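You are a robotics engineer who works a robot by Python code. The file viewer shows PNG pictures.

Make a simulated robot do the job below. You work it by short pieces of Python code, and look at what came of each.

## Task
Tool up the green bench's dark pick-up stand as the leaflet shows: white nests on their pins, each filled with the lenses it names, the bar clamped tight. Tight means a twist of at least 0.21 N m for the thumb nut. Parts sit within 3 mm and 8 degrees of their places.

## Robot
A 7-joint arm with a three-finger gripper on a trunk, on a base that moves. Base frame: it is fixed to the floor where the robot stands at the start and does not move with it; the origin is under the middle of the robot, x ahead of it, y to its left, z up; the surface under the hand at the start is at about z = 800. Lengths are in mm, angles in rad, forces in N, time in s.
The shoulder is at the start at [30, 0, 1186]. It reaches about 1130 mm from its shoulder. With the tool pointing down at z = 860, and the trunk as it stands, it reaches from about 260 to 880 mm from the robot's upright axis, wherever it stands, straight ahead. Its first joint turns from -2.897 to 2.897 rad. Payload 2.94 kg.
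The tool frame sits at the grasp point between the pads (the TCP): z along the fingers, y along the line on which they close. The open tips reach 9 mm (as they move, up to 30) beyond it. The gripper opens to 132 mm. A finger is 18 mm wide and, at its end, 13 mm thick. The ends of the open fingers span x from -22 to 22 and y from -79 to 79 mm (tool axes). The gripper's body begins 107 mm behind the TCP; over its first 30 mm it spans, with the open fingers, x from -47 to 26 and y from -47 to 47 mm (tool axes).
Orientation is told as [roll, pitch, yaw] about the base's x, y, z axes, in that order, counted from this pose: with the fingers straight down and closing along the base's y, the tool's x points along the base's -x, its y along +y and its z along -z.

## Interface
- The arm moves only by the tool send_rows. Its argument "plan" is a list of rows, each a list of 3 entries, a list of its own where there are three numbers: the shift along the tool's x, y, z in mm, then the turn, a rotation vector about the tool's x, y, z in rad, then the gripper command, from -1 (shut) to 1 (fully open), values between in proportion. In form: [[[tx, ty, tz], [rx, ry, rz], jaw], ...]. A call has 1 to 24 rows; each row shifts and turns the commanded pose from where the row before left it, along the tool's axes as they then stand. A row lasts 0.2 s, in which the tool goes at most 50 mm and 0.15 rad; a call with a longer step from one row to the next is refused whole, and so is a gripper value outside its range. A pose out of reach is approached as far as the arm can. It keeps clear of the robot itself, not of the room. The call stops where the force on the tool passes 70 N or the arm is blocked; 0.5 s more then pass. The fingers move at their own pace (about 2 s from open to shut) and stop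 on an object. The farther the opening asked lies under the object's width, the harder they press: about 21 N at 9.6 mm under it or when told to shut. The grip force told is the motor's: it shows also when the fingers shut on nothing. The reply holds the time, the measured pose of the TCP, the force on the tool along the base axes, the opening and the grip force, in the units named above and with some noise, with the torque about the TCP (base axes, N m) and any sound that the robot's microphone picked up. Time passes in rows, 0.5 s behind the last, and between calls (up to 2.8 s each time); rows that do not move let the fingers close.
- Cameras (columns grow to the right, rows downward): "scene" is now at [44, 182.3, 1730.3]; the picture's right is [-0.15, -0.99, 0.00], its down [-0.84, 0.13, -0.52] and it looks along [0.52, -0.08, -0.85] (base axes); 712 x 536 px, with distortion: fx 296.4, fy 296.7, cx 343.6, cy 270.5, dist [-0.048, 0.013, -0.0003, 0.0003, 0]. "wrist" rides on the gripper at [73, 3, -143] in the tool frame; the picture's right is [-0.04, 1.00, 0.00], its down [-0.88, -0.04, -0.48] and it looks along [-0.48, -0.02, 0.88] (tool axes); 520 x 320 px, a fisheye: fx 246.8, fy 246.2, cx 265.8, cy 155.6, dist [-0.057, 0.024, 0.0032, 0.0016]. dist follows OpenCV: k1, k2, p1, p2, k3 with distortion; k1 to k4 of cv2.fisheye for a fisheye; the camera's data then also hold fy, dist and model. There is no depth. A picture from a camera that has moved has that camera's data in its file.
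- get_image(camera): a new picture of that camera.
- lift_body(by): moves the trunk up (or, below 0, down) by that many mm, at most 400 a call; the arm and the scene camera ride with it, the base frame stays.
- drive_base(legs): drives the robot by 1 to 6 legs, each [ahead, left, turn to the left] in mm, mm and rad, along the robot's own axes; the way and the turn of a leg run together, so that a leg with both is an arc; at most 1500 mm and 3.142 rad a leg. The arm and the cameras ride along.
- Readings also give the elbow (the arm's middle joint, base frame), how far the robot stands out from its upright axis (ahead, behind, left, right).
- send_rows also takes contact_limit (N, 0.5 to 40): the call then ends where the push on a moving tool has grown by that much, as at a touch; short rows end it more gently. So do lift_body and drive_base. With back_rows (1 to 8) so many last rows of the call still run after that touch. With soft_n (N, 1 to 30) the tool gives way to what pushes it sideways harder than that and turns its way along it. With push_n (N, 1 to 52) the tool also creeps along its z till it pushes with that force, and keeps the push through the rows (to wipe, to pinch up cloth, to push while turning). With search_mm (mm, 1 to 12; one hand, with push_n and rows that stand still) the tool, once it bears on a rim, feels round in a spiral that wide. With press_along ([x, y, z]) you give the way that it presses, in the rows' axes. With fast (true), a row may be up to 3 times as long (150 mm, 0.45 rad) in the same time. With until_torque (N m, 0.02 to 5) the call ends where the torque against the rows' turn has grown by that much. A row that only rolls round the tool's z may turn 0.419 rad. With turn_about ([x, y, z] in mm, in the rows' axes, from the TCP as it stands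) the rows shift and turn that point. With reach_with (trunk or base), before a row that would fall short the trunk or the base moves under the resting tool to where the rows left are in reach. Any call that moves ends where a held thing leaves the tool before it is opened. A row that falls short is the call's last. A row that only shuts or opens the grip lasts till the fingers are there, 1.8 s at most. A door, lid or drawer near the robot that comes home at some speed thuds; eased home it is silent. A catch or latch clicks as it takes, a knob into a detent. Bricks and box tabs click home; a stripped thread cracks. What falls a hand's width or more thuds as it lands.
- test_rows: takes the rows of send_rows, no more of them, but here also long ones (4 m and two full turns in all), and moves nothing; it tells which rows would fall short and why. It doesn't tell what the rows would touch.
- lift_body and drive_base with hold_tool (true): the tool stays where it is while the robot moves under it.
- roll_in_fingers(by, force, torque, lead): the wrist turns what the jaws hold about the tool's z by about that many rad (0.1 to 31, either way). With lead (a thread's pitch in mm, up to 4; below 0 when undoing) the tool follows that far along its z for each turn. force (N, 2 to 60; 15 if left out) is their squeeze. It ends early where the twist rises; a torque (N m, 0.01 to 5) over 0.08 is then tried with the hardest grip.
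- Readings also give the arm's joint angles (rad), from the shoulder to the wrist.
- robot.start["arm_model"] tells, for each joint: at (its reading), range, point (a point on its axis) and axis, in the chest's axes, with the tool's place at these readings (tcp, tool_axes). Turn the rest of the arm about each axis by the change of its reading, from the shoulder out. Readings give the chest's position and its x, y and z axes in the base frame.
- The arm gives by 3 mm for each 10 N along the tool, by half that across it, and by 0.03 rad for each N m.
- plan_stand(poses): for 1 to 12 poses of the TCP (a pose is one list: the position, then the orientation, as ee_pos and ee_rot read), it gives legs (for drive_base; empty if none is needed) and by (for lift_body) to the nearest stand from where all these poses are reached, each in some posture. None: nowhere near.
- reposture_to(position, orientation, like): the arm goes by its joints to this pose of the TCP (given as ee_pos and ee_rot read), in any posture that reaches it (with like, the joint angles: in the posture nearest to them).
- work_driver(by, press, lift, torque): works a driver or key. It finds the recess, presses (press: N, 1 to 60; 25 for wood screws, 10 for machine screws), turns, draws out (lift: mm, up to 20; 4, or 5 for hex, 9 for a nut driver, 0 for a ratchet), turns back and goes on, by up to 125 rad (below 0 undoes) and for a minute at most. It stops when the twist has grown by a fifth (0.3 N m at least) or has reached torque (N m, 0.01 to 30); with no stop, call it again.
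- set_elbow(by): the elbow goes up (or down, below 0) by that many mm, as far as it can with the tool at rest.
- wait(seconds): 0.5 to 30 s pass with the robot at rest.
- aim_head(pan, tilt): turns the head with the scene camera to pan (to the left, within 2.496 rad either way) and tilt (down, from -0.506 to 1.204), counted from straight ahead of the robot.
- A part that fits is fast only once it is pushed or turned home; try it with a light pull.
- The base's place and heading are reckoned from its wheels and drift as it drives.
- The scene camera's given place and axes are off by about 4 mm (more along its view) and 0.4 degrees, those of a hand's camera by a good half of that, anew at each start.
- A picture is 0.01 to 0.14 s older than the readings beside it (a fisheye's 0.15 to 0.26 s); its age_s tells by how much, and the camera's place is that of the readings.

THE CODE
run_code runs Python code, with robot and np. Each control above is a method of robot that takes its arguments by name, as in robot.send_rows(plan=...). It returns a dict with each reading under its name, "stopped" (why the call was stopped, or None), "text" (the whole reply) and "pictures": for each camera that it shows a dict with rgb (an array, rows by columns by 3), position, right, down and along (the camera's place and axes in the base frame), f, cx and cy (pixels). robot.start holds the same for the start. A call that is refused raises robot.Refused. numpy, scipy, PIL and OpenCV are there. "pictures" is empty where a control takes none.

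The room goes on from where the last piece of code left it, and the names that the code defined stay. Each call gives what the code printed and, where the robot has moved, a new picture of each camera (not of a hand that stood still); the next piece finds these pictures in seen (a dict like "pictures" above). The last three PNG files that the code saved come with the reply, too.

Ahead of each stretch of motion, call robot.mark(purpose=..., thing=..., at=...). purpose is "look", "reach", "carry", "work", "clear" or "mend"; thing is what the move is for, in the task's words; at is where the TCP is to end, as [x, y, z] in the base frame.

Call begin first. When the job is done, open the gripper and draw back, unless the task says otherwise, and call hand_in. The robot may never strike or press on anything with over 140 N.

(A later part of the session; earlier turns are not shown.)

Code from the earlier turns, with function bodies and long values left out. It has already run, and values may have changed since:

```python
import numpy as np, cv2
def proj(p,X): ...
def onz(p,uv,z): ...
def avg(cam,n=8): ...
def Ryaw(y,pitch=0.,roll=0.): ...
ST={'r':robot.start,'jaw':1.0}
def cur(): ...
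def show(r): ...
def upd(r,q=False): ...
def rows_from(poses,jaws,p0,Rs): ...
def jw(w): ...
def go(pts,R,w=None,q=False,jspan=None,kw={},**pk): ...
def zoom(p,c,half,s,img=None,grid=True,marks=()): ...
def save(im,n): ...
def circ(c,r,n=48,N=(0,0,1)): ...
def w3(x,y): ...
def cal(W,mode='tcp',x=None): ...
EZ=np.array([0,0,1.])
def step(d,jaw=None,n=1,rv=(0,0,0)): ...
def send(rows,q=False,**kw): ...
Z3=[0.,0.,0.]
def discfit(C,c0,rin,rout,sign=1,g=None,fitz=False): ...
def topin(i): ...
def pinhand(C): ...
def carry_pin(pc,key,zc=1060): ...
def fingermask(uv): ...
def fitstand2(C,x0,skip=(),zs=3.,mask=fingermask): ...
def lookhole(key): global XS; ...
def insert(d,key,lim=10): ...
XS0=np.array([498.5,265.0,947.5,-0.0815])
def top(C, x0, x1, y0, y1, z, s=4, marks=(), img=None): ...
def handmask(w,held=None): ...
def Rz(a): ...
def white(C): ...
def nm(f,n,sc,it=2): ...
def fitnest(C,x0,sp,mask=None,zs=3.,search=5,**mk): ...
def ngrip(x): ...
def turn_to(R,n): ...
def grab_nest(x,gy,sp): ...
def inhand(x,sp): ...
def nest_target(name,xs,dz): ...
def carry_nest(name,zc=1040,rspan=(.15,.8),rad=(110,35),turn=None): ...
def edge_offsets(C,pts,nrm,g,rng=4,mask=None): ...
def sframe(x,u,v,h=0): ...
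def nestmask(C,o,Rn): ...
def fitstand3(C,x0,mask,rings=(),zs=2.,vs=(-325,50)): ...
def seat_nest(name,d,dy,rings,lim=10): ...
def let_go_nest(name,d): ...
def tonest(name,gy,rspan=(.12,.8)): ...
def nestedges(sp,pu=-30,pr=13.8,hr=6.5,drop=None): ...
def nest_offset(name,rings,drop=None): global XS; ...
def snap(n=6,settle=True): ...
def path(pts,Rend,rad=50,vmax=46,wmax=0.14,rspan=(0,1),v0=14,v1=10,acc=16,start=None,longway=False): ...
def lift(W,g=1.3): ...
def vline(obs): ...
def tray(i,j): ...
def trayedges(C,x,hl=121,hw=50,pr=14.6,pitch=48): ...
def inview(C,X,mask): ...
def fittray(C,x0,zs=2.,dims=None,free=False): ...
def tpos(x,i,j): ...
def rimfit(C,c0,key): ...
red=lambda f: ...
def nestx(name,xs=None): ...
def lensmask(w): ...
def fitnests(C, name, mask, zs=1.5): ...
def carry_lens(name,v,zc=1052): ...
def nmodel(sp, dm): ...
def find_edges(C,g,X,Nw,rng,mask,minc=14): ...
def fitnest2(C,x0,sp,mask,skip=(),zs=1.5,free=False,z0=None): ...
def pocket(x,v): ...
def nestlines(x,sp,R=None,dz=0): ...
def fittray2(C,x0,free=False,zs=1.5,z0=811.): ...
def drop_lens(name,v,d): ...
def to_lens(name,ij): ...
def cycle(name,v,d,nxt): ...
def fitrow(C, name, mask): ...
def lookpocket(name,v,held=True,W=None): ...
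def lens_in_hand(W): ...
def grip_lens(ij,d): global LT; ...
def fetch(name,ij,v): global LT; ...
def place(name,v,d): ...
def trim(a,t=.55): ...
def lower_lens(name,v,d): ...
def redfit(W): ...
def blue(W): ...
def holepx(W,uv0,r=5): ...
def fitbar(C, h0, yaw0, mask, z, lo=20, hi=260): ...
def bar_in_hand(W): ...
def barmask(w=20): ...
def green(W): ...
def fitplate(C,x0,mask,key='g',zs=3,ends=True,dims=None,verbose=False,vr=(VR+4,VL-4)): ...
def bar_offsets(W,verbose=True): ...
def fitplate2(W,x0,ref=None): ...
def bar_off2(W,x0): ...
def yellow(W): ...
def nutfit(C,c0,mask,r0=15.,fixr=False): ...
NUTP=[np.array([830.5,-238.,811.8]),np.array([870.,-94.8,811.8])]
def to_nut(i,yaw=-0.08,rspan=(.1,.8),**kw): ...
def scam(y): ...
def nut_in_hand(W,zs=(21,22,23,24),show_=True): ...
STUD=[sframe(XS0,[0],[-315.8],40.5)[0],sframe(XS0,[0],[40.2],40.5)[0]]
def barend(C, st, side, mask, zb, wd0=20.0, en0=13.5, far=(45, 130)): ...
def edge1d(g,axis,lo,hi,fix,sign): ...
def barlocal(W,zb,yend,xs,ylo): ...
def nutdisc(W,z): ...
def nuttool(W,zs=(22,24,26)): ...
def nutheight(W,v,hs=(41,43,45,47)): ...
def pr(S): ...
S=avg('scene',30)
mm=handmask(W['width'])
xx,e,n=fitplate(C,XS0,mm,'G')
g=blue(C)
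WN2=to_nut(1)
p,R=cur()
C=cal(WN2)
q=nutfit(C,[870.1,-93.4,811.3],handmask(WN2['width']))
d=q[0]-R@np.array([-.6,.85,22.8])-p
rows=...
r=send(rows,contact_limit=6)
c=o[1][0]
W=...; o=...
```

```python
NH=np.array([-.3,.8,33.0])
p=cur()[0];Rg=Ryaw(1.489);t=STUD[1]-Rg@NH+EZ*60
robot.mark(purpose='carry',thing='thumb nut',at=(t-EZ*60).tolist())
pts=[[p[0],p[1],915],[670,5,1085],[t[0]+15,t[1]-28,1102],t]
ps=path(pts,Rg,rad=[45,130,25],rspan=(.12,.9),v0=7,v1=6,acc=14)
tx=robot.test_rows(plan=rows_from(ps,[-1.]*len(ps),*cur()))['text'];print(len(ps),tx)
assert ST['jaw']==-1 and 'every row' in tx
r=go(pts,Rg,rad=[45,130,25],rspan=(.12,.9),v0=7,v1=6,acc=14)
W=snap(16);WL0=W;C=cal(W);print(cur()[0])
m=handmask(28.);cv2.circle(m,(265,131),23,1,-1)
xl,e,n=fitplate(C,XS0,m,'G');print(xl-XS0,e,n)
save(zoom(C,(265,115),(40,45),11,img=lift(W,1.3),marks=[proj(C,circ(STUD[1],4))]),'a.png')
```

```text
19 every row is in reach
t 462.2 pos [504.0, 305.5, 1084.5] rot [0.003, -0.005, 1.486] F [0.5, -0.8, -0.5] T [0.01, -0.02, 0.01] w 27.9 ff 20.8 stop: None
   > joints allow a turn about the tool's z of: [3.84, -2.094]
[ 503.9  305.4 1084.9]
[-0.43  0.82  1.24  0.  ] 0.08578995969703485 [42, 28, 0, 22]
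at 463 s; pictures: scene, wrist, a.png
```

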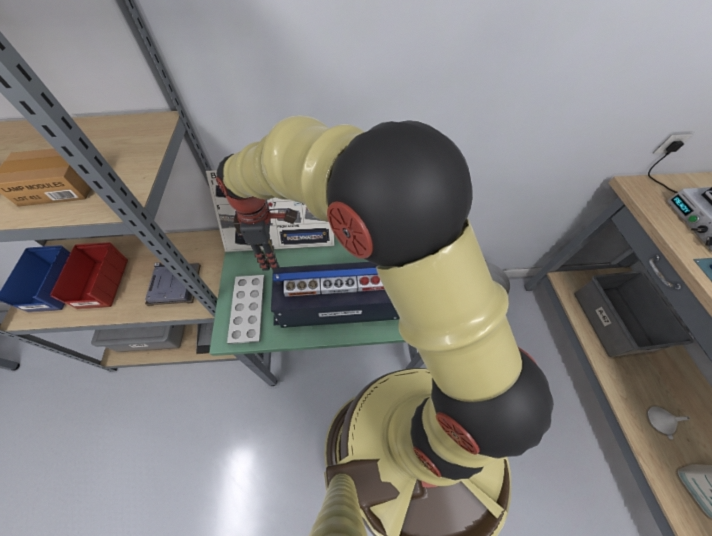

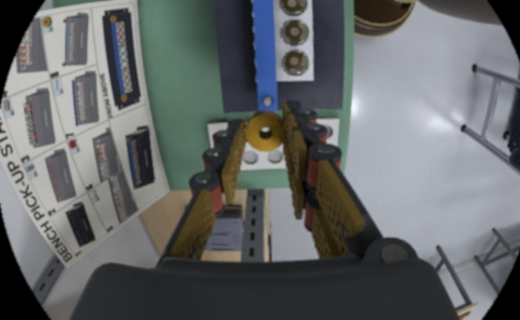

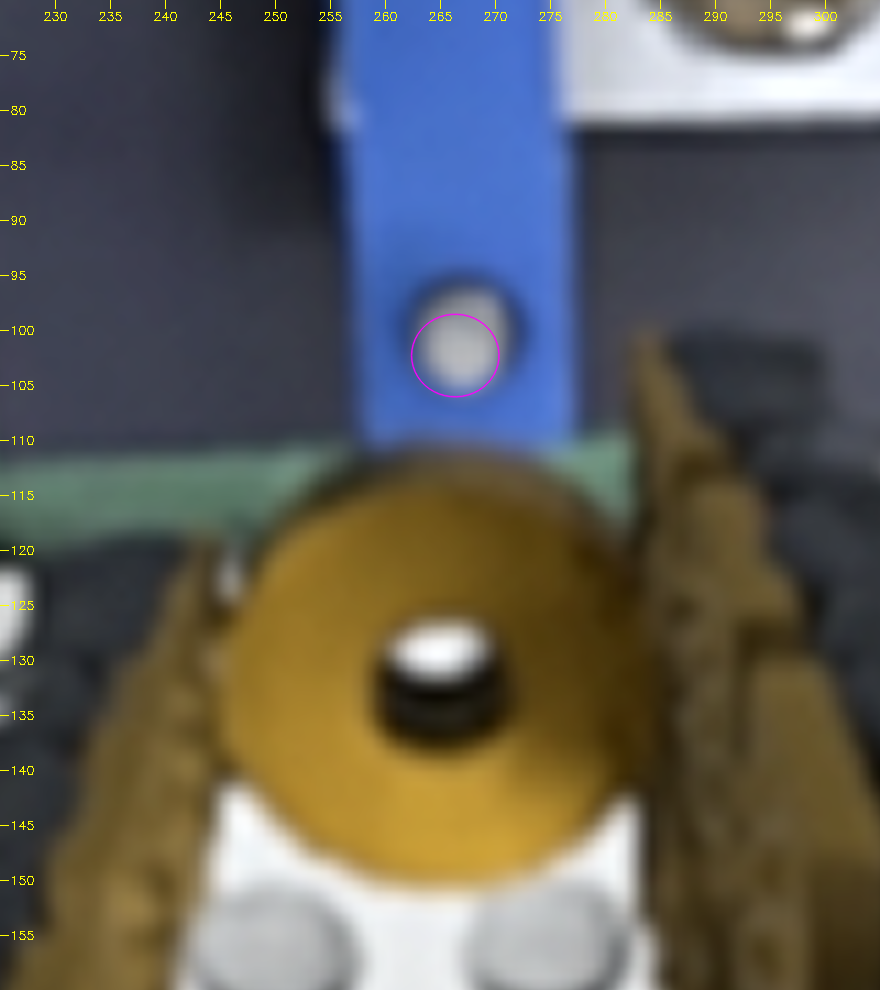

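```python
C=cal(WL0)
st,sc=discfit(C,[STUD[1][0],STUD[1][1],xl[2]+40.5],3.2,4.8,g=C['f32'][...,0]);print(st,sc)
ST1=st+[0,.7,0]
def leftlocal(W,zp):
    C=cal(W);R=Rz(XS0[3]);o=np.array([ST1[0],ST1[1],zp]);out=[]
    vv=np.arange(-75,-32,2.)
    for u,sg in((-10,1.),(10,-1.)):
        P=np.c_[0*vv+u,vv,0*vv+32.8];uv,ok=find_edges(C,blue(C),P@R.T+o,np.tile(R@[sg,0,0],(len(vv),1)),4,m);X=(onz(C,uv[ok],zp+32.8)-o)@R;out.append((np.median(X[:,0]),ok.sum()))
    uu=np.arange(-46,-12,1.5);P=np.c_[uu,0*uu-20,0*uu+24.8];uv,ok=find_edges(C,-white(C),P@R.T+o,np.tile(R@[0,1.,0],(len(uu),1)),4,m)
    if ok.sum()>1: X=(onz(C,uv[ok],zp+24.8)-o)@R;out.append((np.median(X[:,1]),ok.sum()))
    for v in (-40.2,-70.2):
        c,sc=discfit(C,o+R@[-27,v,0]+EZ*31,12,15,sign=-1,g=white(C));out.append(((c-o)@R)[:2])
    return np.round(out,2)
print(leftlocal(WL0,xl[2]))
p,R=cur();d=ST1-(p+R@NH)+EZ*4.5;print(d)
d[0]+=.5;d[1]=trim(d[1])
rows=[]
for fl,dz in((.3,10),(.4,17),(.3,16),(0,10)): rows+=step([d[0]*fl,d[1]*fl,-dz],jaw=-1)
rows+=step([0,0,d[2]+53],jaw=-1)
send(rows)
W=snap(16);WL1=W;C=cal(W);p,R=cur();print(p)
xl1,e,n=fitplate(C,XS0,m,'G');print(xl1-XS0,e,n)
print(leftlocal(WL1,xl1[2]))
print('nut axis rel ST1',(p+R@NH-ST1)@Rz(XS0[3]))
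save(zoom(C,(275,105),(55,50),9,img=lift(W,1.3),marks=[proj(C,circ(ST1,4))]),'a.png')
```

```text
[500.8  303.38 989.24] 33.847168
[[ -9.84  22.  ]
 [ 10.1   22.  ]
 [-17.75  23.  ]
 [-29.84 -37.66]
 [-29.92 -69.72]]
[ -2.24  -1.86 -58.16]
t 464.8 pos [502.3, 305.2, 1026.1] rot [0.005, -0.005, 1.484] F [-0.2, -1.4, -1.3] T [0.06, 0.02, 0.0] w 27.9 ff 21.3 stop: None
   > joints allow a turn about the tool's z of: [3.84, -2.094]
[ 502.3  305.3 1026. ]
[-1.42  3.11  0.18  0.  ] 0.09730270223425563 [41, 41, 0, 2]
[[-10.9   22.  ]
 [  8.98  22.  ]
 [-31.24 -35.91]
 [-30.79 -67.87]]
nut axis rel ST1 [0.5  1.8  3.76]
at 465 s; pictures: scene, wrist, a.png
```

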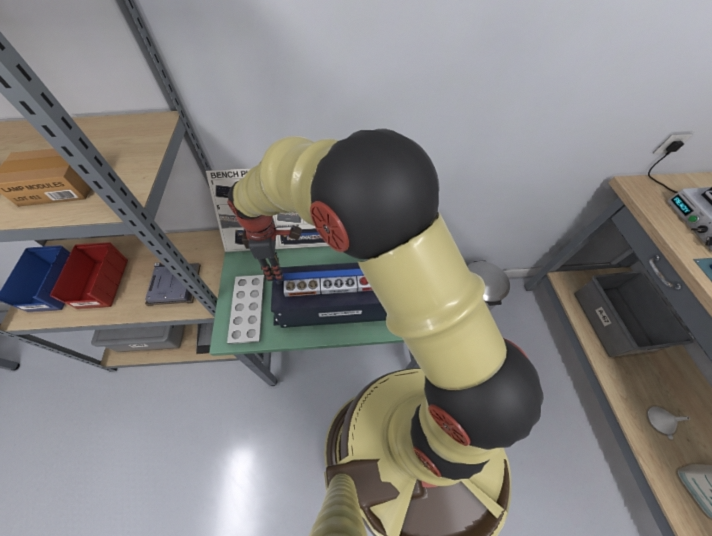

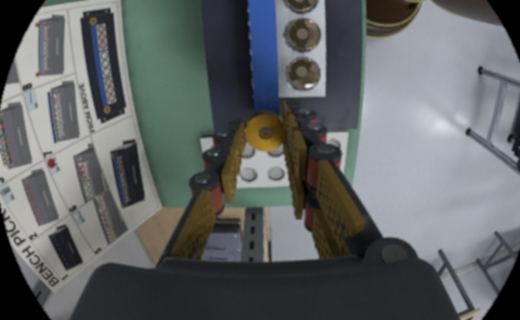

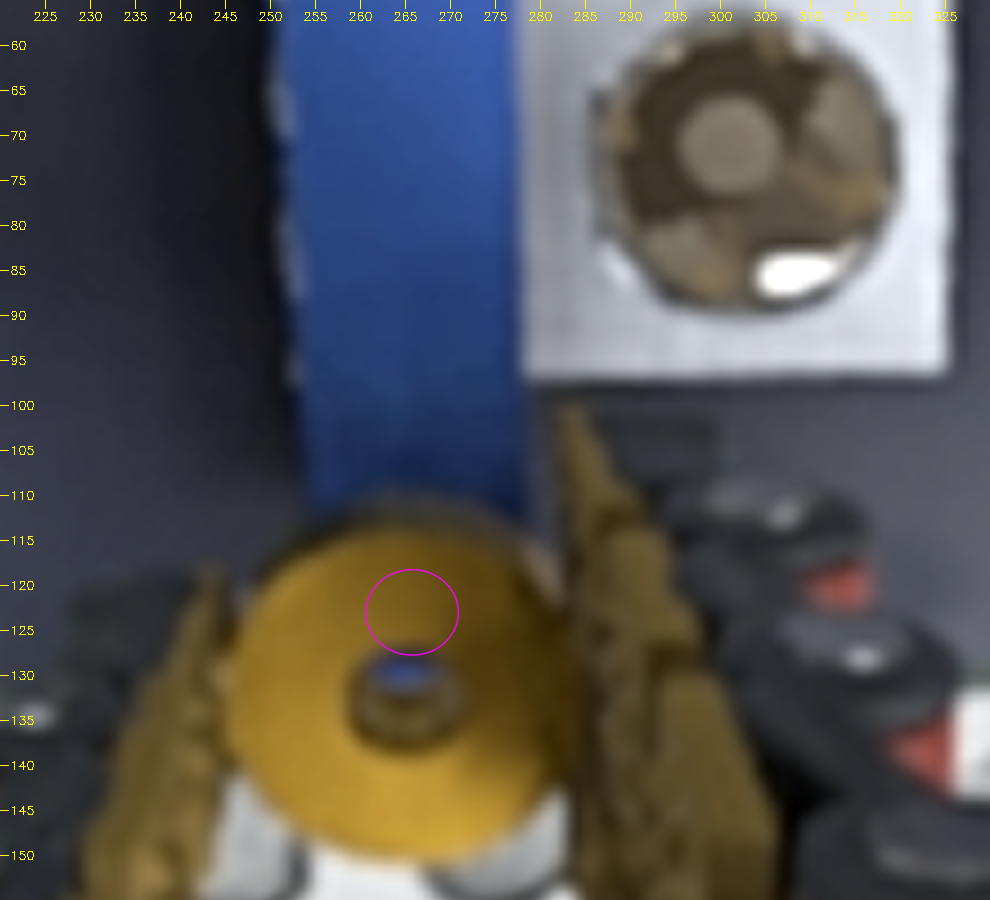

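```python
rows=step([-1.3,-.1,-1.5],jaw=-1)+step([0,0,-1.5],jaw=-1,n=1)+step([0,0,-7],jaw=-1,n=7)
send(rows,contact_limit=4)
W=snap(12);WL2=W;C=cal(W);show(ST['r']);p,R=cur()
xl2,e,n=fitplate(C,XS0,m,'G');print(xl2-XS0,e,n)
print(leftlocal(WL2,xl2[2]))
print('nut axis rel ST1',(p+R@NH-ST1)@Rz(XS0[3]),'nut bottom h',p[2]-33-xl2[2])
save(zoom(C,(265,122),(30,36),14,img=lift(W,1.6)),'a.png')
```

```text
t 467.2 pos [500.8, 306.1, 1020.9] rot [0.003, -0.006, 1.486] F [0.3, 2.4, -0.6] T [0.1, -0.02, 0.02] w 27.9 ff 20.8 stop: stopped in row 7: the force on the tool changed by as much as was asked; the commanded pose now lies on the row's line, as far along as the tool got
   > joints allow a turn about the tool's z of: [3.84, -2.094]
   > stopped in row 7: the force on the tool changed by as much as was asked; the commanded pose now lies on the row's line, as far along as the tool got
t 467.7 pos [500.8, 306.1, 1020.9] rot [0.003, -0.006, 1.486] F [0.5, 3.0, -0.6] T [0.07, -0.05, 0.04] w 27.9 ff 21.2 stop: None
   > mean force: [0.52, 3.05, -0.23]
[-1.62  2.7   1.41  0.  ] 0.06606311675024656 [26, 41, 0, 3]
[[-11.07  22.  ]
 [  8.8   22.  ]
 [-16.62   7.  ]
 [-31.39 -36.47]
 [-31.16 -68.39]]
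nut axis rel ST1 [-1.06  2.51 -1.34] nut bottom h 38.98747541432226
at 468 s; pictures: scene, wrist, a.png
```

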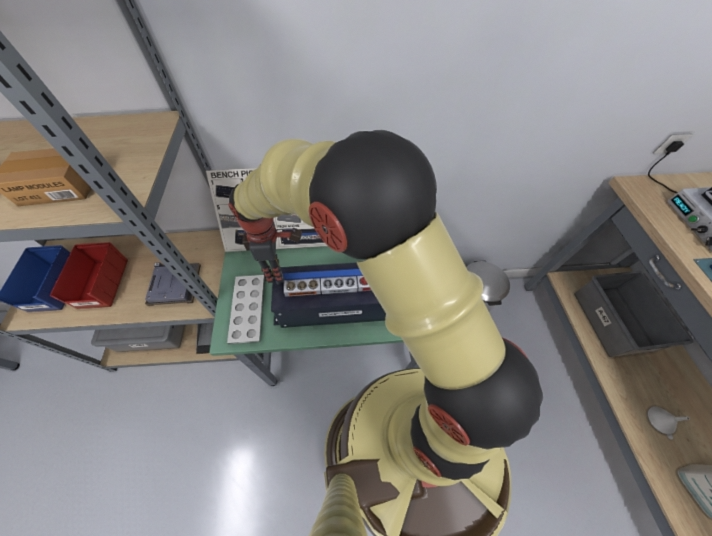

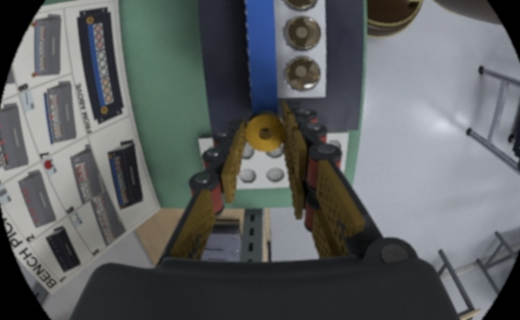

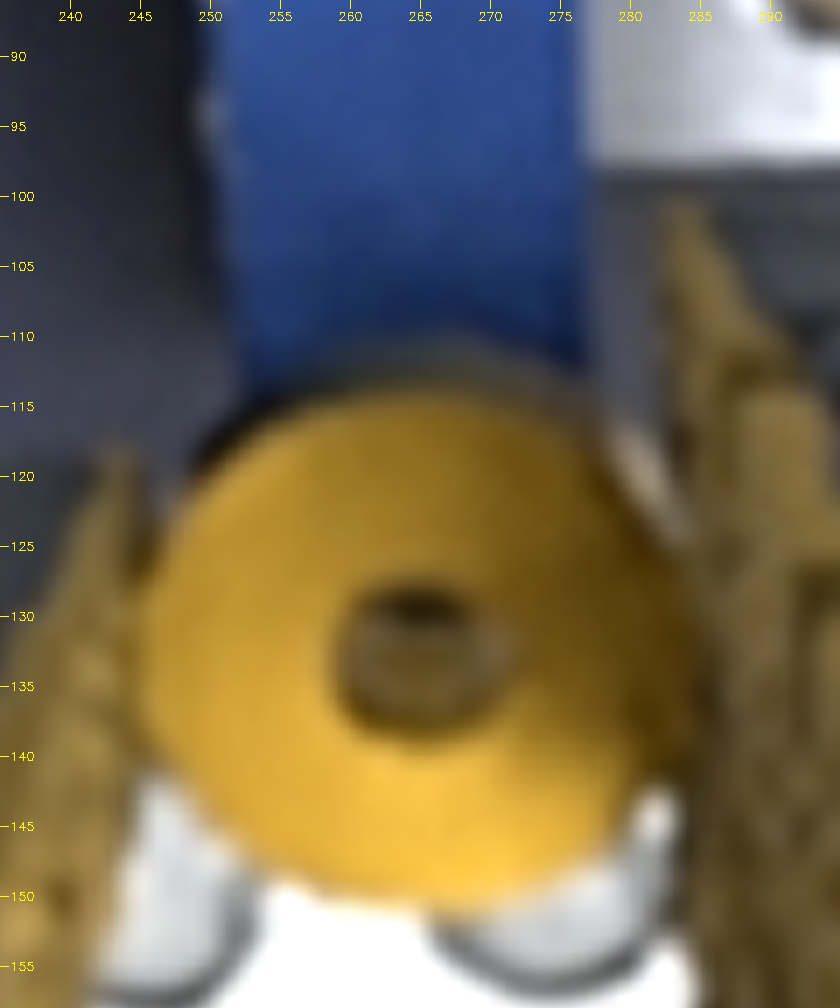

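```python
p,R=cur()
robot.mark(purpose='work',thing='thumb nut',at=(p-EZ*4).tolist())
sh=R.T@np.array([0,.7,0])
rows=[[sh.tolist(),[0,0,.14],-1.]]+[[Z3,[0,0,a],-1.] for a in [.3]+[.40]*7+[.25,.12]]
r=send(rows,push_n=3,until_torque=0.15)
assert r['stopped'] is None
z0=r['ee_pos'][2]
send(step([0,0,2.0],jaw=-1,n=2)+[[Z3,Z3,-1.]]*2)
W=snap(8);WL3=W;show(ST['r'])
print(nutdisc(W,21.2))
save(zoom(cal(W),(265,130),(60,45),8,img=lift(W,1.2)),'a.png')
```

```text
t 470.7 pos [499.6, 306.0, 1020.4] rot [-0.007, -0.002, -2.125] F [-3.1, 0.2, 0.8] T [-0.09, -0.06, 0.02] w 27.9 ff 20.6 stop: None
   > joints allow a turn about the tool's z of: [0.175, -5.585]
t 471.6 pos [499.6, 306.0, 1020.5] rot [-0.007, -0.002, -2.125] F [-2.7, 1.6, -4.3] T [-0.02, -0.04, -0.04] w 27.9 ff 21.3 stop: None
   > mean force: [-2.61, 0.92, -3.94]
   > joints allow a turn about the tool's z of: [0.175, -5.585]
t 472.1 pos [499.6, 306.0, 1020.5] rot [-0.009, -0.002, -2.125] F [-3.0, 0.8, -4.7] T [0.0, -0.01, -0.02] w 27.9 ff 20.3 stop: None
   > mean force: [-2.32, 0.54, -4.63]
(array([-0.56,  0.66, 21.2 ]), np.float64(14.84))
at 472 s; pictures: scene, wrist, a.png
```

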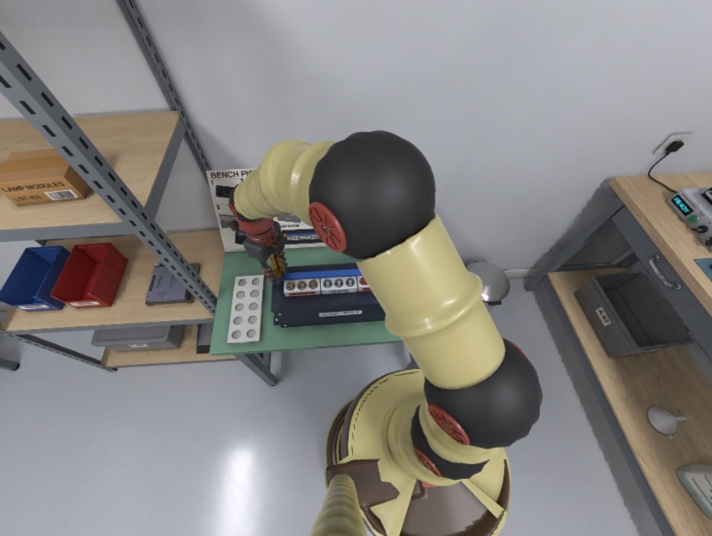

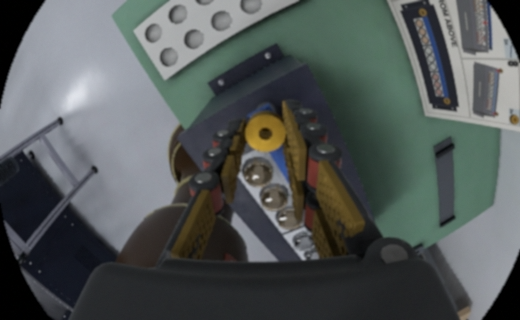

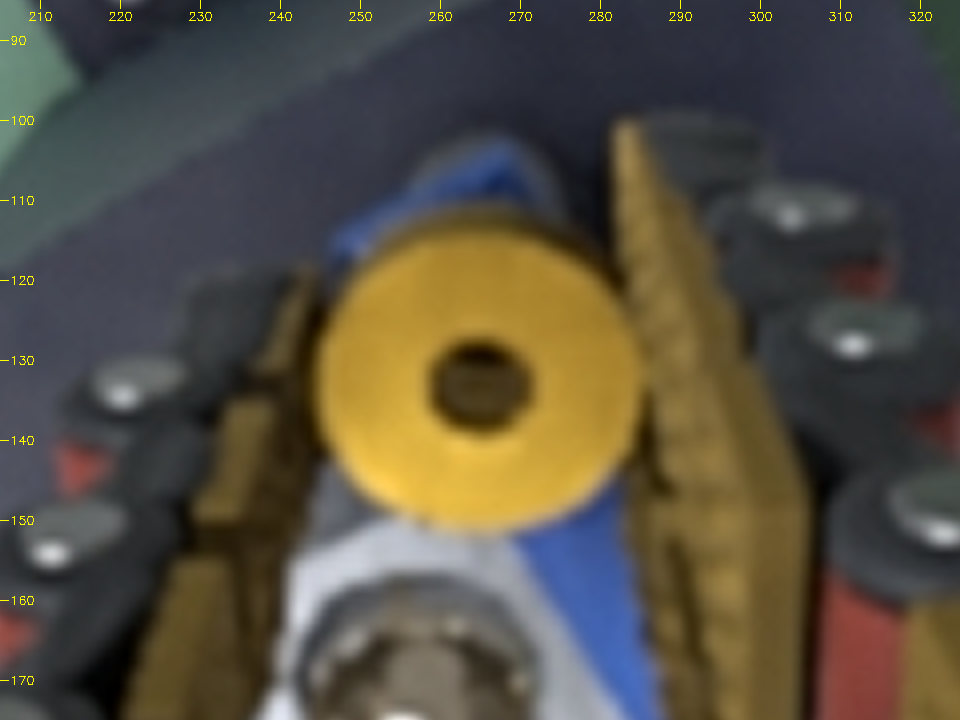

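```python
j=jw(38);p,R=cur()
rows=[[Z3,Z3,j]]+[[Z3,[0,0,-a],j] for a in [.25,.41,.41,.41,.41,.38]]+[[[0,0,-.3],[0,0,-.14],j]]
send(rows)
W=snap(10);WL4=W;show(ST['r'])
nutheight(W,40.2,(47,49,51))
save(zoom(cal(W),(265,130),(60,45),8,img=lift(W,1.2)),'a.png')
```

```text
t 475.2 pos [500.8, 305.2, 1021.2] rot [-0.002, 0.006, 0.291] F [0.2, 0.4, -0.2] T [0.04, 0.02, -0.02] w 38.6 ff 0.0 stop: None
   > joints allow a turn about the tool's z of: [2.618, -3.142]
t 475.8 pos [500.7, 305.1, 1021.3] rot [-0.002, 0.006, 0.287] F [0.7, -0.4, -0.1] T [0.02, -0.02, 0.01] w 38.6 ff 0.1 stop: None
   > mean force: [0.51, 0.23, 0.28]
[-0.73  0.47  0.94 -0.  ] 0.08 [19, 70, 0, 31] TCP h 72.86
   h 47 [ 1.56 -0.79 47.  ] 15.36 tool [-1.8  -0.93 25.85]
   h 49 [ 0.75 -1.04 49.  ] 15.18 tool [-0.93 -0.87 23.86]
   h 51 [-0.07 -1.3  51.  ] 15.01 tool [-0.07 -0.82 21.86]
at 476 s; pictures: scene, wrist, a.png
```

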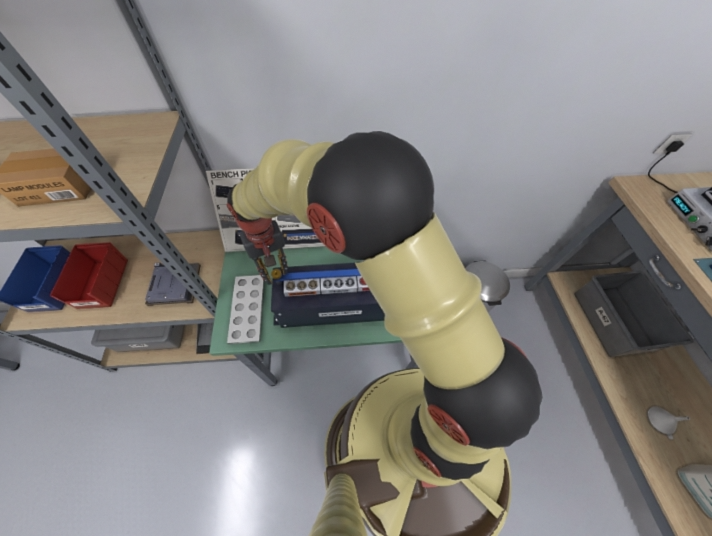

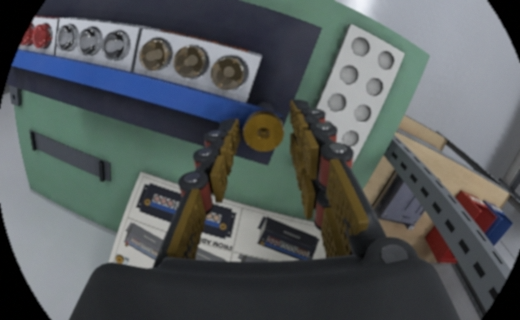

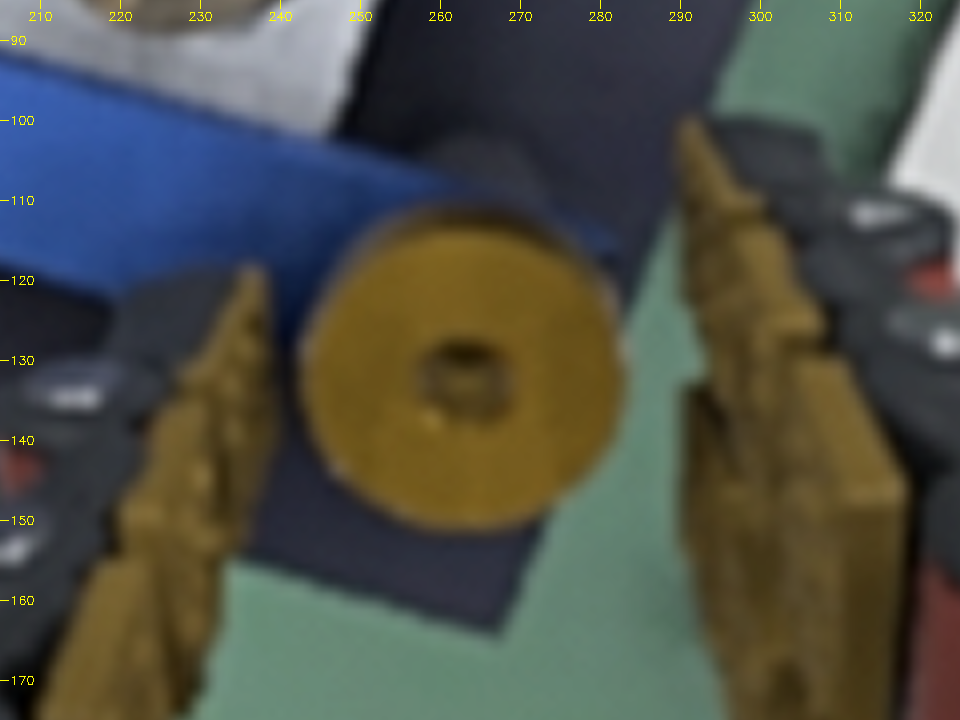

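```python
send([[[0,-1.0,0],Z3,jw(33)]],q=True)
r=robot.roll_in_fingers(by=31,lead=1.15,torque=0.30);upd(r)
ST['jaw']=jw(r['width'])
W=snap(12);WL5=W;show(ST['r'])
nutheight(W,40.2,(43,45,47))
def barline(Wq,vr=(-300,30),key='g'):
    C=cal(Wq);mm=handmask(Wq['width']);xx,e,n=fitplate(C,XS0,mm,key);g=blue(C);R=Rz(xx[3]);print('yaw',xx[3])
    for u,sg,h in((-10,1.,24.8),(10,-1.,32.8)):
        vv=np.arange(vr[0],vr[1],3.);P=sframe(xx,0*vv+u-.3,vv,h);uv,ok=find_edges(C,g,P,np.tile(R@[sg,0,0],(len(vv),1)),5,mm)
        if ok.sum()>2: X=(onz(C,uv[ok],xx[2]+h)-xx[:3])@R;print(np.round(X[::6,:2].T,1))
barline(WL4);barline(WL5)
save(zoom(cal(W),(265,130),(60,45),8,img=lift(W,1.2)),'a.png')
```

```text
t 544.0 pos [500.5, 304.0, 1017.1] rot [0.006, 0.0, -1.987] F [0.7, 0.3, 0.1] T [0.04, -0.03, 0.0] w 42.5 ff 0.1 stop: None
   > mean force: [0.06, 0.1, -0.21]
   > fingers rolled: 21.118
   > strokes: 8
t 544.6 pos [500.5, 304.0, 1017.2] rot [0.006, 0.0, -1.987] F [0.0, 0.3, 0.4] T [0.0, -0.01, 0.0] w 42.5 ff 0.1 stop: None
   > mean force: [0.31, 0.07, 0.14]
[-0.08  1.62  0.58 -0.  ] 0.08 [0, 9, 0, 6] TCP h 69.12
   h 43 [-0.71 -4.6  43.  ] 15.31 tool [-1.63  0.72 26.12]
   h 45 [-0.38 -3.75 45.  ] 15.16 tool [-0.72  0.77 24.12]
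   h 47 [-0.07 -2.96 47.  ] 14.98 tool [ 0.13  0.81 22.12]
yaw -0.08188537799593981
[[  -9.3   -9.4   -9.4   -9.3   -9.2   -9.1   -9.    -9.1   -9.1   -9.1   -9.    -9.1   -9.    -9.3  -10.4]
 [-228.  -210.  -192.  -174.  -156.  -138.  -120.  -102.   -84.   -66.   -48.   -30.   -12.     6.    24. ]]
[[   9.6    9.5    9.5    9.7    9.7    9.7    9.7    9.8    9.8    9.7    9.7    9.8    9.8]
 [-231.  -213.  -195.  -177.  -159.  -141.  -123.  -105.   -87.   -69.   -51.   -33.   -15. ]]
yaw -0.08254529455072647
[[-12.  -11.9 -11.8 -11.8 -11.8 -11.5]
 [-84.  -66.  -48.  -30.  -12.    6. ]]
at 545 s; pictures: scene, wrist, a.png
```

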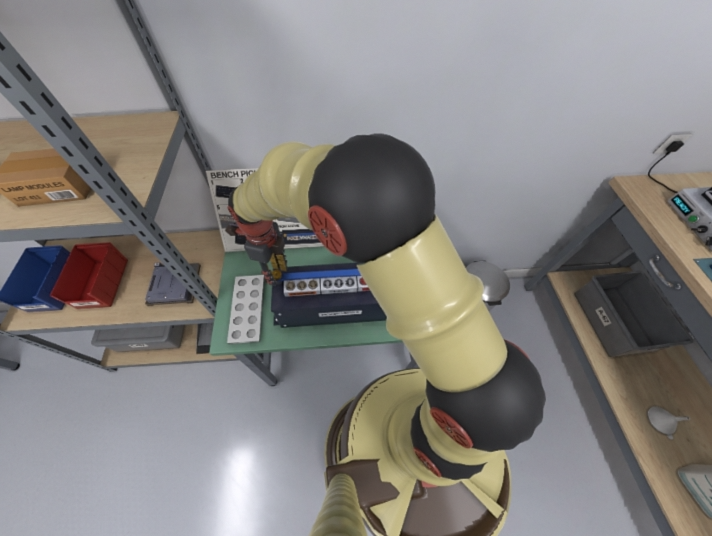

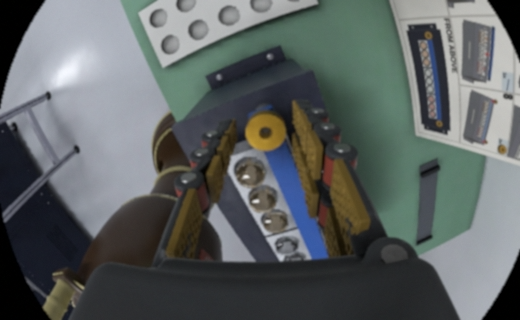

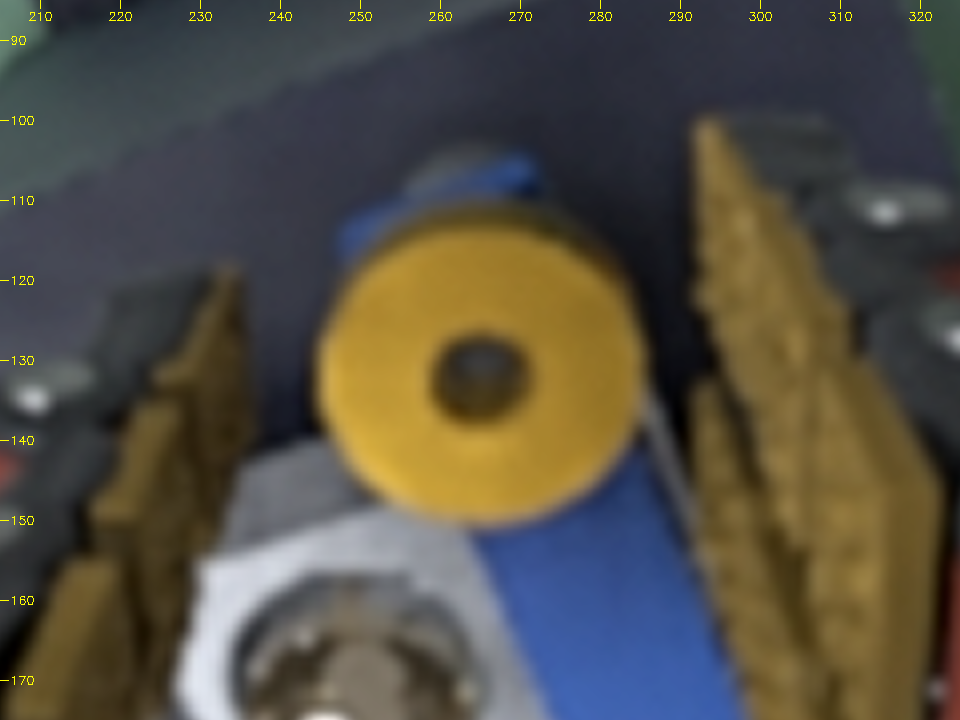

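```python
r=robot.roll_in_fingers(by=8,lead=1.15,torque=0.30);upd(r)
ST['jaw']=jw(r['width'])
W=snap(12);WL6=W;show(ST['r'])
nutheight(W,40.2,(43,45,47))
barline(WL6)
save(zoom(cal(W),(265,130),(60,45),8,img=lift(W,1.2)),'a.png')
```

```text
t 589.2 pos [498.0, 304.5, 1016.7] rot [-0.006, -0.007, 0.311] F [-0.4, 0.7, -0.5] T [-0.01, -0.02, -0.04] w 43.2 ff 0.1 stop: the twist at the wrist rose to the torque asked for
   > mean force: [0.05, -0.46, 0.01]
   > fingers rolled: 3.159
   > strokes: 6
   > stopped: the twist at the wrist rose to the torque asked for
t 589.7 pos [498.0, 304.5, 1016.7] rot [-0.006, -0.007, 0.311] F [0.1, 0.5, 0.4] T [-0.01, -0.01, 0.02] w 43.2 ff 0.1 stop: None
   > mean force: [-0.12, 0.06, 0.19]
[-0.61  0.91 -0.27  0.  ] 0.08 [20, 72, 0, 31] TCP h 69.47
   h 43 [ 1.54 -0.59 43.  ] 15.22 tool [-4.42 -0.5  26.5 ]
   h 45 [ 0.67 -0.87 45.  ] 15.04 tool [-3.53 -0.45 24.49]
   h 47 [-0.19 -1.15 47.  ] 14.86 tool [-2.64 -0.39 22.49]
yaw -0.07991381609213928
[[  -9.3   -9.2   -9.2   -9.2   -9.1   -9.2   -9.    -9.1   -8.8   -8.9   -8.8   -9.    -9.    -9.8]
 [-222.  -204.  -186.  -168.  -150.  -132.  -114.   -96.   -78.   -60.   -42.   -24.    -6.    12. ]]
[[   9.5    9.5    9.4    9.5    9.5    9.5    9.6    9.6    9.6    9.7    9.7    9.7    9.7]
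 [-225.  -207.  -189.  -171.  -153.  -135.  -117.   -99.   -81.   -63.   -45.   -27.    -9. ]]
at 590 s; pictures: scene, wrist, a.png
```

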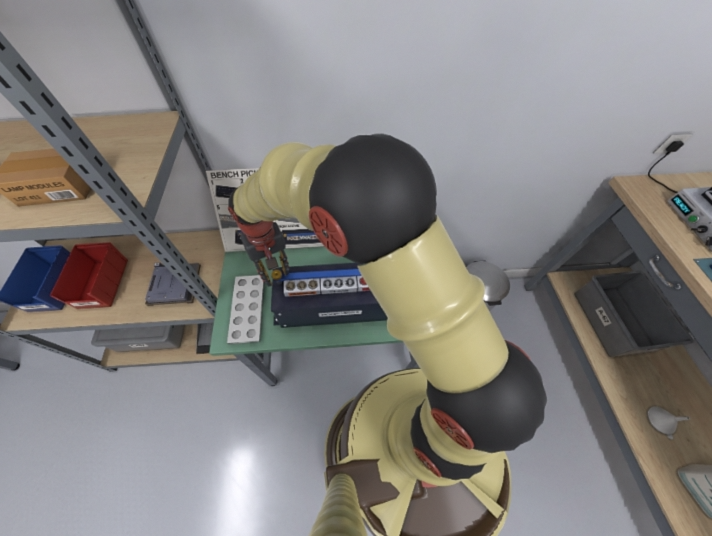

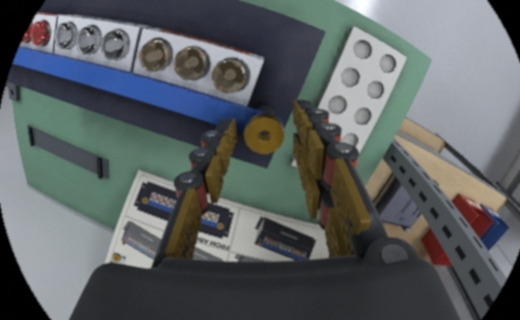

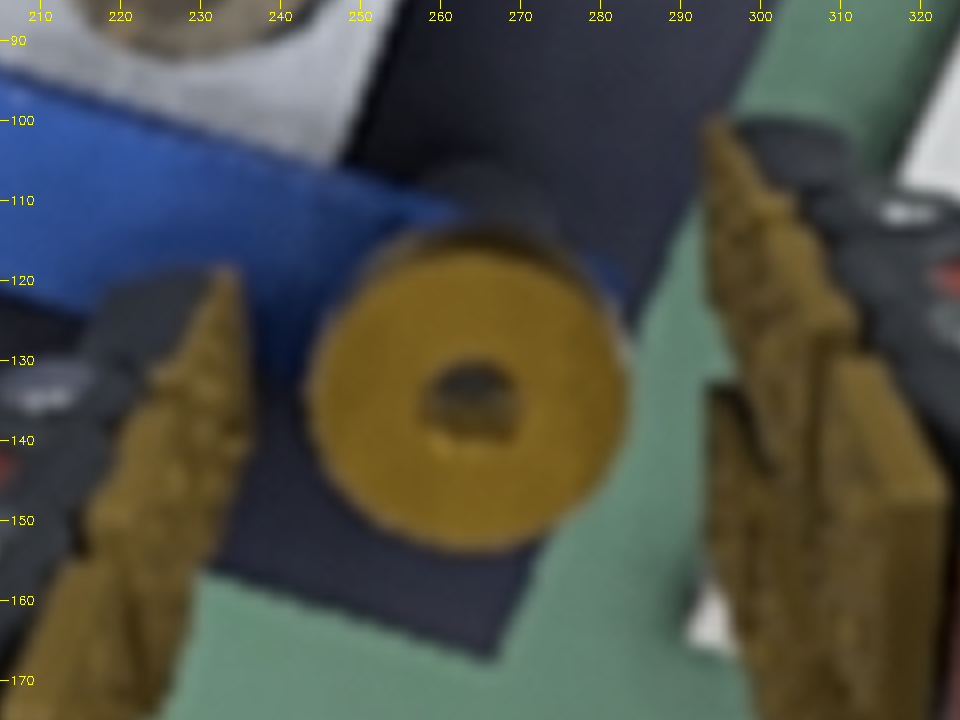

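```python
p,R=cur();assert ST['r']['width']>40 and ST['r']['finger_force']<3
Rg=Ryaw(.3);t=np.array([473.5,-50,992.7])-Rg@np.array([-.6,.8,23.5])
robot.mark(purpose='reach',thing='thumb nut',at=t.tolist())
r=go([[p[0],p[1],1068],[t[0],t[1],1068],t+EZ*16],Rg,w=44,rad=[30,22],v0=7,v1=5,acc=14)
W=snap(10);WR5=W;print(cur()[0])
nutheight(W,-315.8,(43,45,47));barline(W)
save(zoom(cal(W),(265,125),(60,45),8,img=lift(W,1.2)),'a.png')
```

```text
t 592.6 pos [473.7, -51.3, 1031.3] rot [0.002, -0.001, 0.302] F [1.0, 0.5, 1.2] T [0.01, -0.02, 0.02] w 43.2 ff 0.1 stop: None
   > joints allow a turn about the tool's z of: [3.316, -2.443]
[ 473.6  -51.6 1030.8]
[-0.53 -0.34 -0.32  0.  ] 0.08 [78, 20, 12, 0] TCP h 83.62
   h 43 [ 1.33  1.21 43.  ] 15.32 tool [-1.54  2.07 40.63]
   h 45 [ 0.58  0.94 45.  ] 15.15 tool [-0.76  2.09 38.63]
   h 47 [-0.16  0.66 47.  ] 14.98 tool [ 0.03  2.12 36.62]
yaw -0.07872983097463043
[[ -10.8   -9.4   -9.4   -9.3   -9.4   -9.1   -9.3   -8.9   -9.1   -8.9   -9.    -8.8   -8.7   -8.7   -8.7]
 [-300.  -222.  -204.  -186.  -168.  -150.  -132.  -114.   -96.   -78.   -60.   -42.   -24.    -6.    12. ]]
[[   8.7    9.7    9.7    9.9    9.9    9.9   10.1   10.    10.1   10.3   10.2   10.1    9.7]
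 [-297.  -186.  -168.  -150.  -132.  -114.   -96.   -78.   -60.   -42.   -24.    -6.    12. ]]
at 593 s; pictures: scene, wrist, a.png
```

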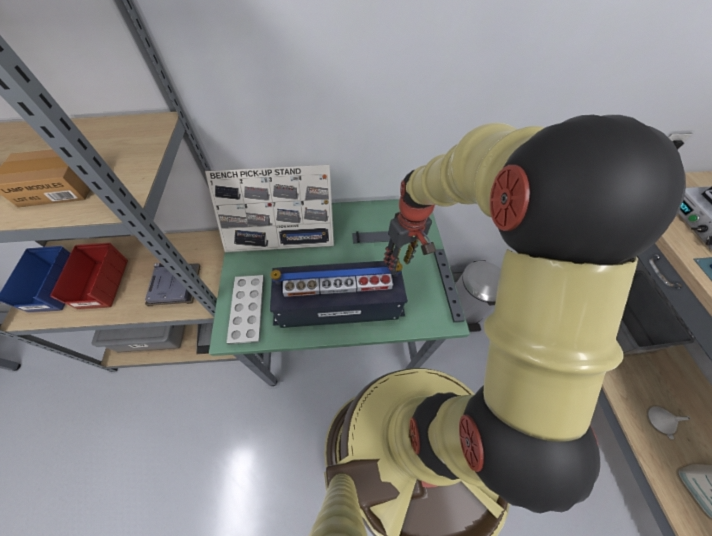

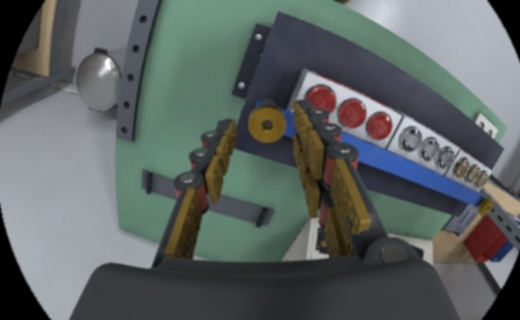

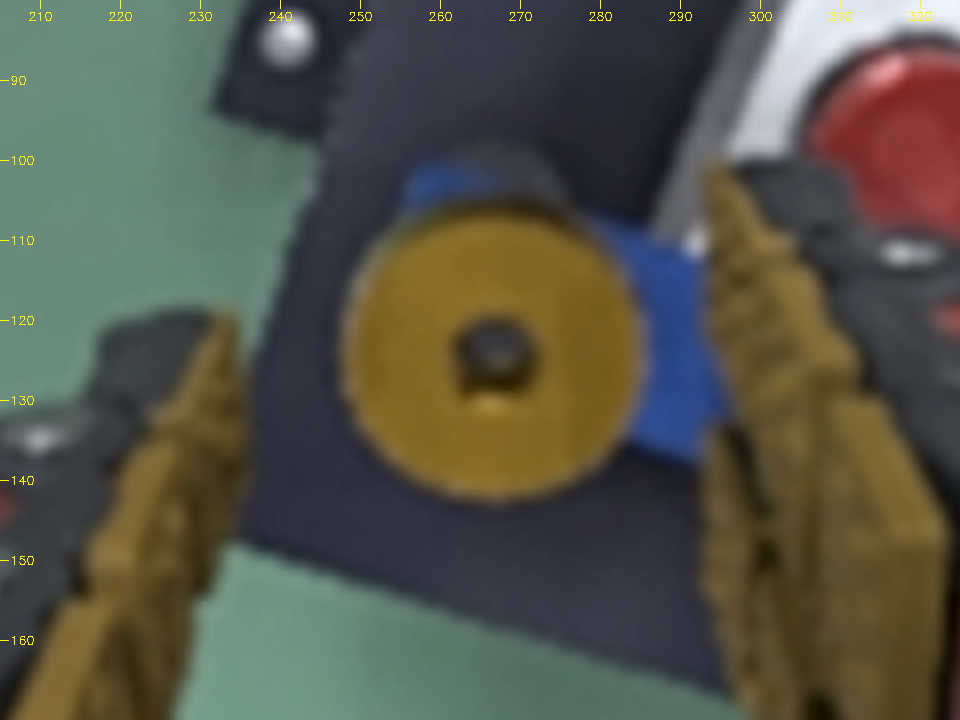

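```python
rows=[[[0,.4,5],Z3,jw(44)],[[0,.4,6],Z3,jw(44)],[[0,0,3.8],Z3,jw(40)]]
r=send(rows,contact_limit=6);assert r['stopped'] is None
r=send([[Z3,Z3,-1.]]);assert 26<r['width']<31 and r['finger_force']>15
robot.mark(purpose='work',thing='thumb nut',at=cur()[0].tolist())
y0=r['ee_rot'][2]
r=send([[Z3,[0,0,.09],-1.]]*22,until_torque=0.12)
print('turned',y0-r['ee_rot'][2])
ts=[robot.get_image(camera='wrist')['wrist_torque'] for i in range(12)];print(np.mean(ts,0),np.std(ts,0))
```

```text
t 594.3 pos [472.8, -50.0, 1016.9] rot [0.001, -0.001, 0.302] F [0.7, 0.7, 0.1] T [0.0, -0.03, 0.0] w 39.9 ff 0.0 stop: None
   > joints allow a turn about the tool's z of: [3.316, -2.443]
t 595.3 pos [474.1, -49.7, 1016.6] rot [0.002, -0.002, 0.302] F [0.2, 3.4, 0.2] T [0.02, -0.01, 0.04] w 28.0 ff 20.7 stop: None
   > mean force: [0.17, 1.3, 0.01]
   > joints allow a turn about the tool's z of: [3.316, -2.443]
t 596.1 pos [474.4, -49.6, 1016.6] rot [0.002, -0.002, 0.255] F [1.4, 1.3, 1.5] T [0.03, -0.05, -0.2] w 27.6 ff 20.3 stop: stopped in row 2: the torque grew by the amount asked; the commanded pose is now the measured one
   > joints allow a turn about the tool's z of: [3.316, -2.618]
   > stopped in row 2: the torque grew by the amount asked; the commanded pose is now the measured one
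turned 0.046999999999999986
Traceback (most recent call last):
  File "code137", line 9, in <module>
    ts=[robot.get_image(camera='wrist')['wrist_torque'] for i in range(12)];print(np.mean(ts,0),np.std(ts,0))
        ~~~~~~~~~~~~~~~~~~~~~~~~~~~~~~~^^^^^^^^^^^^^^^^
KeyError: 'wrist_torque'
at 596 s; pictures: scene, wrist
```

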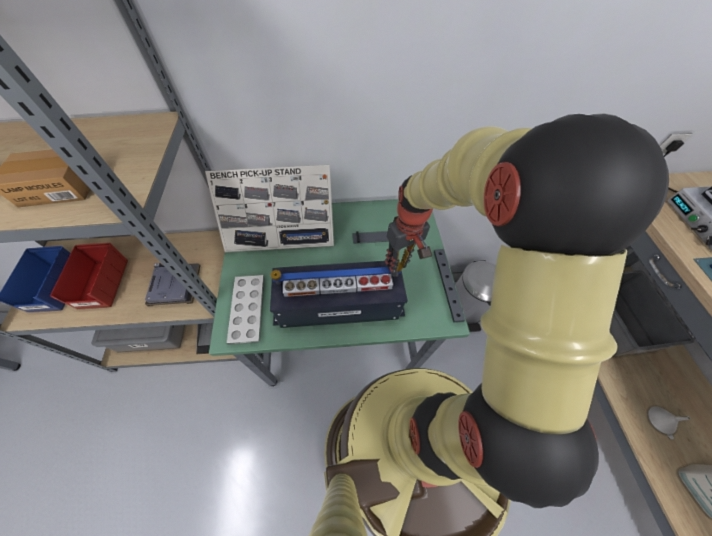

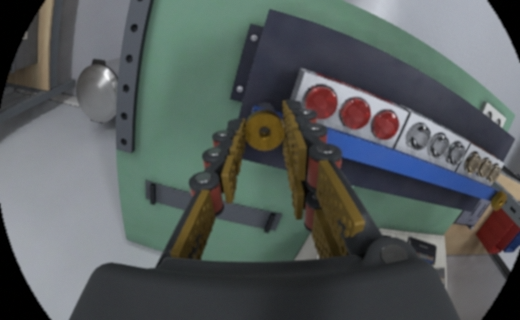

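```python
def tz(n=3):
    v=[ST['r']['wrist_torque'][2]]
    for i in range(n): upd(robot.wait(seconds=0.5),q=True);v.append(ST['r']['wrist_torque'][2])
    return v
print(tz(1))
y0=ST['r']['ee_rot'][2]
r=send([[Z3,[0,0,.04],-1.]]*6)
print('turned',y0-r['ee_rot'][2],tz(2))
```

```text
[-0.2, -0.09]
t 598.1 pos [474.2, -49.8, 1016.5] rot [0.007, -0.001, 0.041] F [0.5, 2.0, 0.9] T [0.04, -0.04, 0.39] w 28.1 ff 21.1 stop: None
   > joints allow a turn about the tool's z of: [3.142, -2.793]
turned 0.219 [0.39, 0.3, 0.28]
at 599 s; pictures: scene, wrist
```

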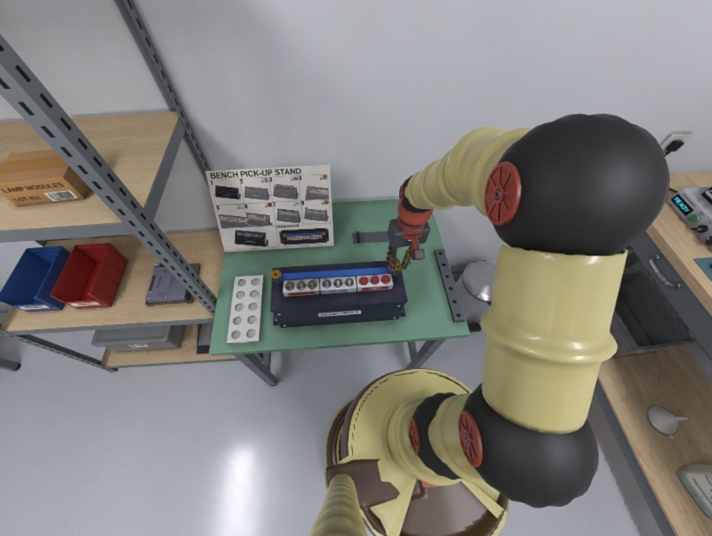

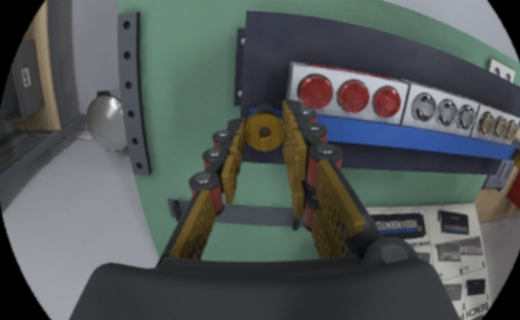

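```python
p,R=cur();t=np.array([p[0]-25,p[1]-45,1150.])
robot.mark(purpose='clear',thing='thumb nut',at=t.tolist())
r=send([[Z3,Z3,jw(44)]]);assert r['width']>40 and r['finger_force']<3
r=go([[p[0],p[1],1085],t],Ryaw(0.0),w=44,rad=40,rspan=(.3,1),v0=7,v1=7,acc=14)
W=snap(12);WF=W;S=avg('scene',24);SF=S
save(zoom(S,(340,280),(80,35),8),'s.png')
save(zoom(cal(W),(340,95),(110,60),6,img=lift(W,1.3)),'a.png')
save(zoom(S,(340,260),(150,110),4),'b.png')
pr(S)
```

```text
t 600.0 pos [473.1, -50.4, 1016.8] rot [0.007, -0.001, 0.026] F [0.2, 0.3, -0.3] T [0.0, 0.0, 0.0] w 44.5 ff 0.1 stop: None
   > mean force: [0.35, 1.57, 0.67]
   > joints allow a turn about the tool's z of: [3.142, -2.793]
t 602.2 pos [447.8, -94.3, 1148.5] rot [0.0, -0.001, -0.004] F [-0.5, -0.2, 0.3] T [-0.02, 0.0, 0.01] w 44.5 ff 0.2 stop: None
   > joints allow a turn about the tool's z of: [3.142, -2.793]
[[  21.5   17.    -2.4   59.2   10.7   -8.6]
 [ -25.8   17.    -2.5   59.8   10.3   -9.3]
 [ -85.2   16.8   -1.3   60.3    9.5   -8.7]
 [-144.8   17.3   -0.6   60.8    9.4   -8.5]
 [-204.6   17.1   -2.5   60.7    9.4  -10.2]
 [-258.9   18.    -1.8   61.1   10.    -9.9]]
at 603 s; pictures: scene, wrist, s.png, a.png, b.png
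```

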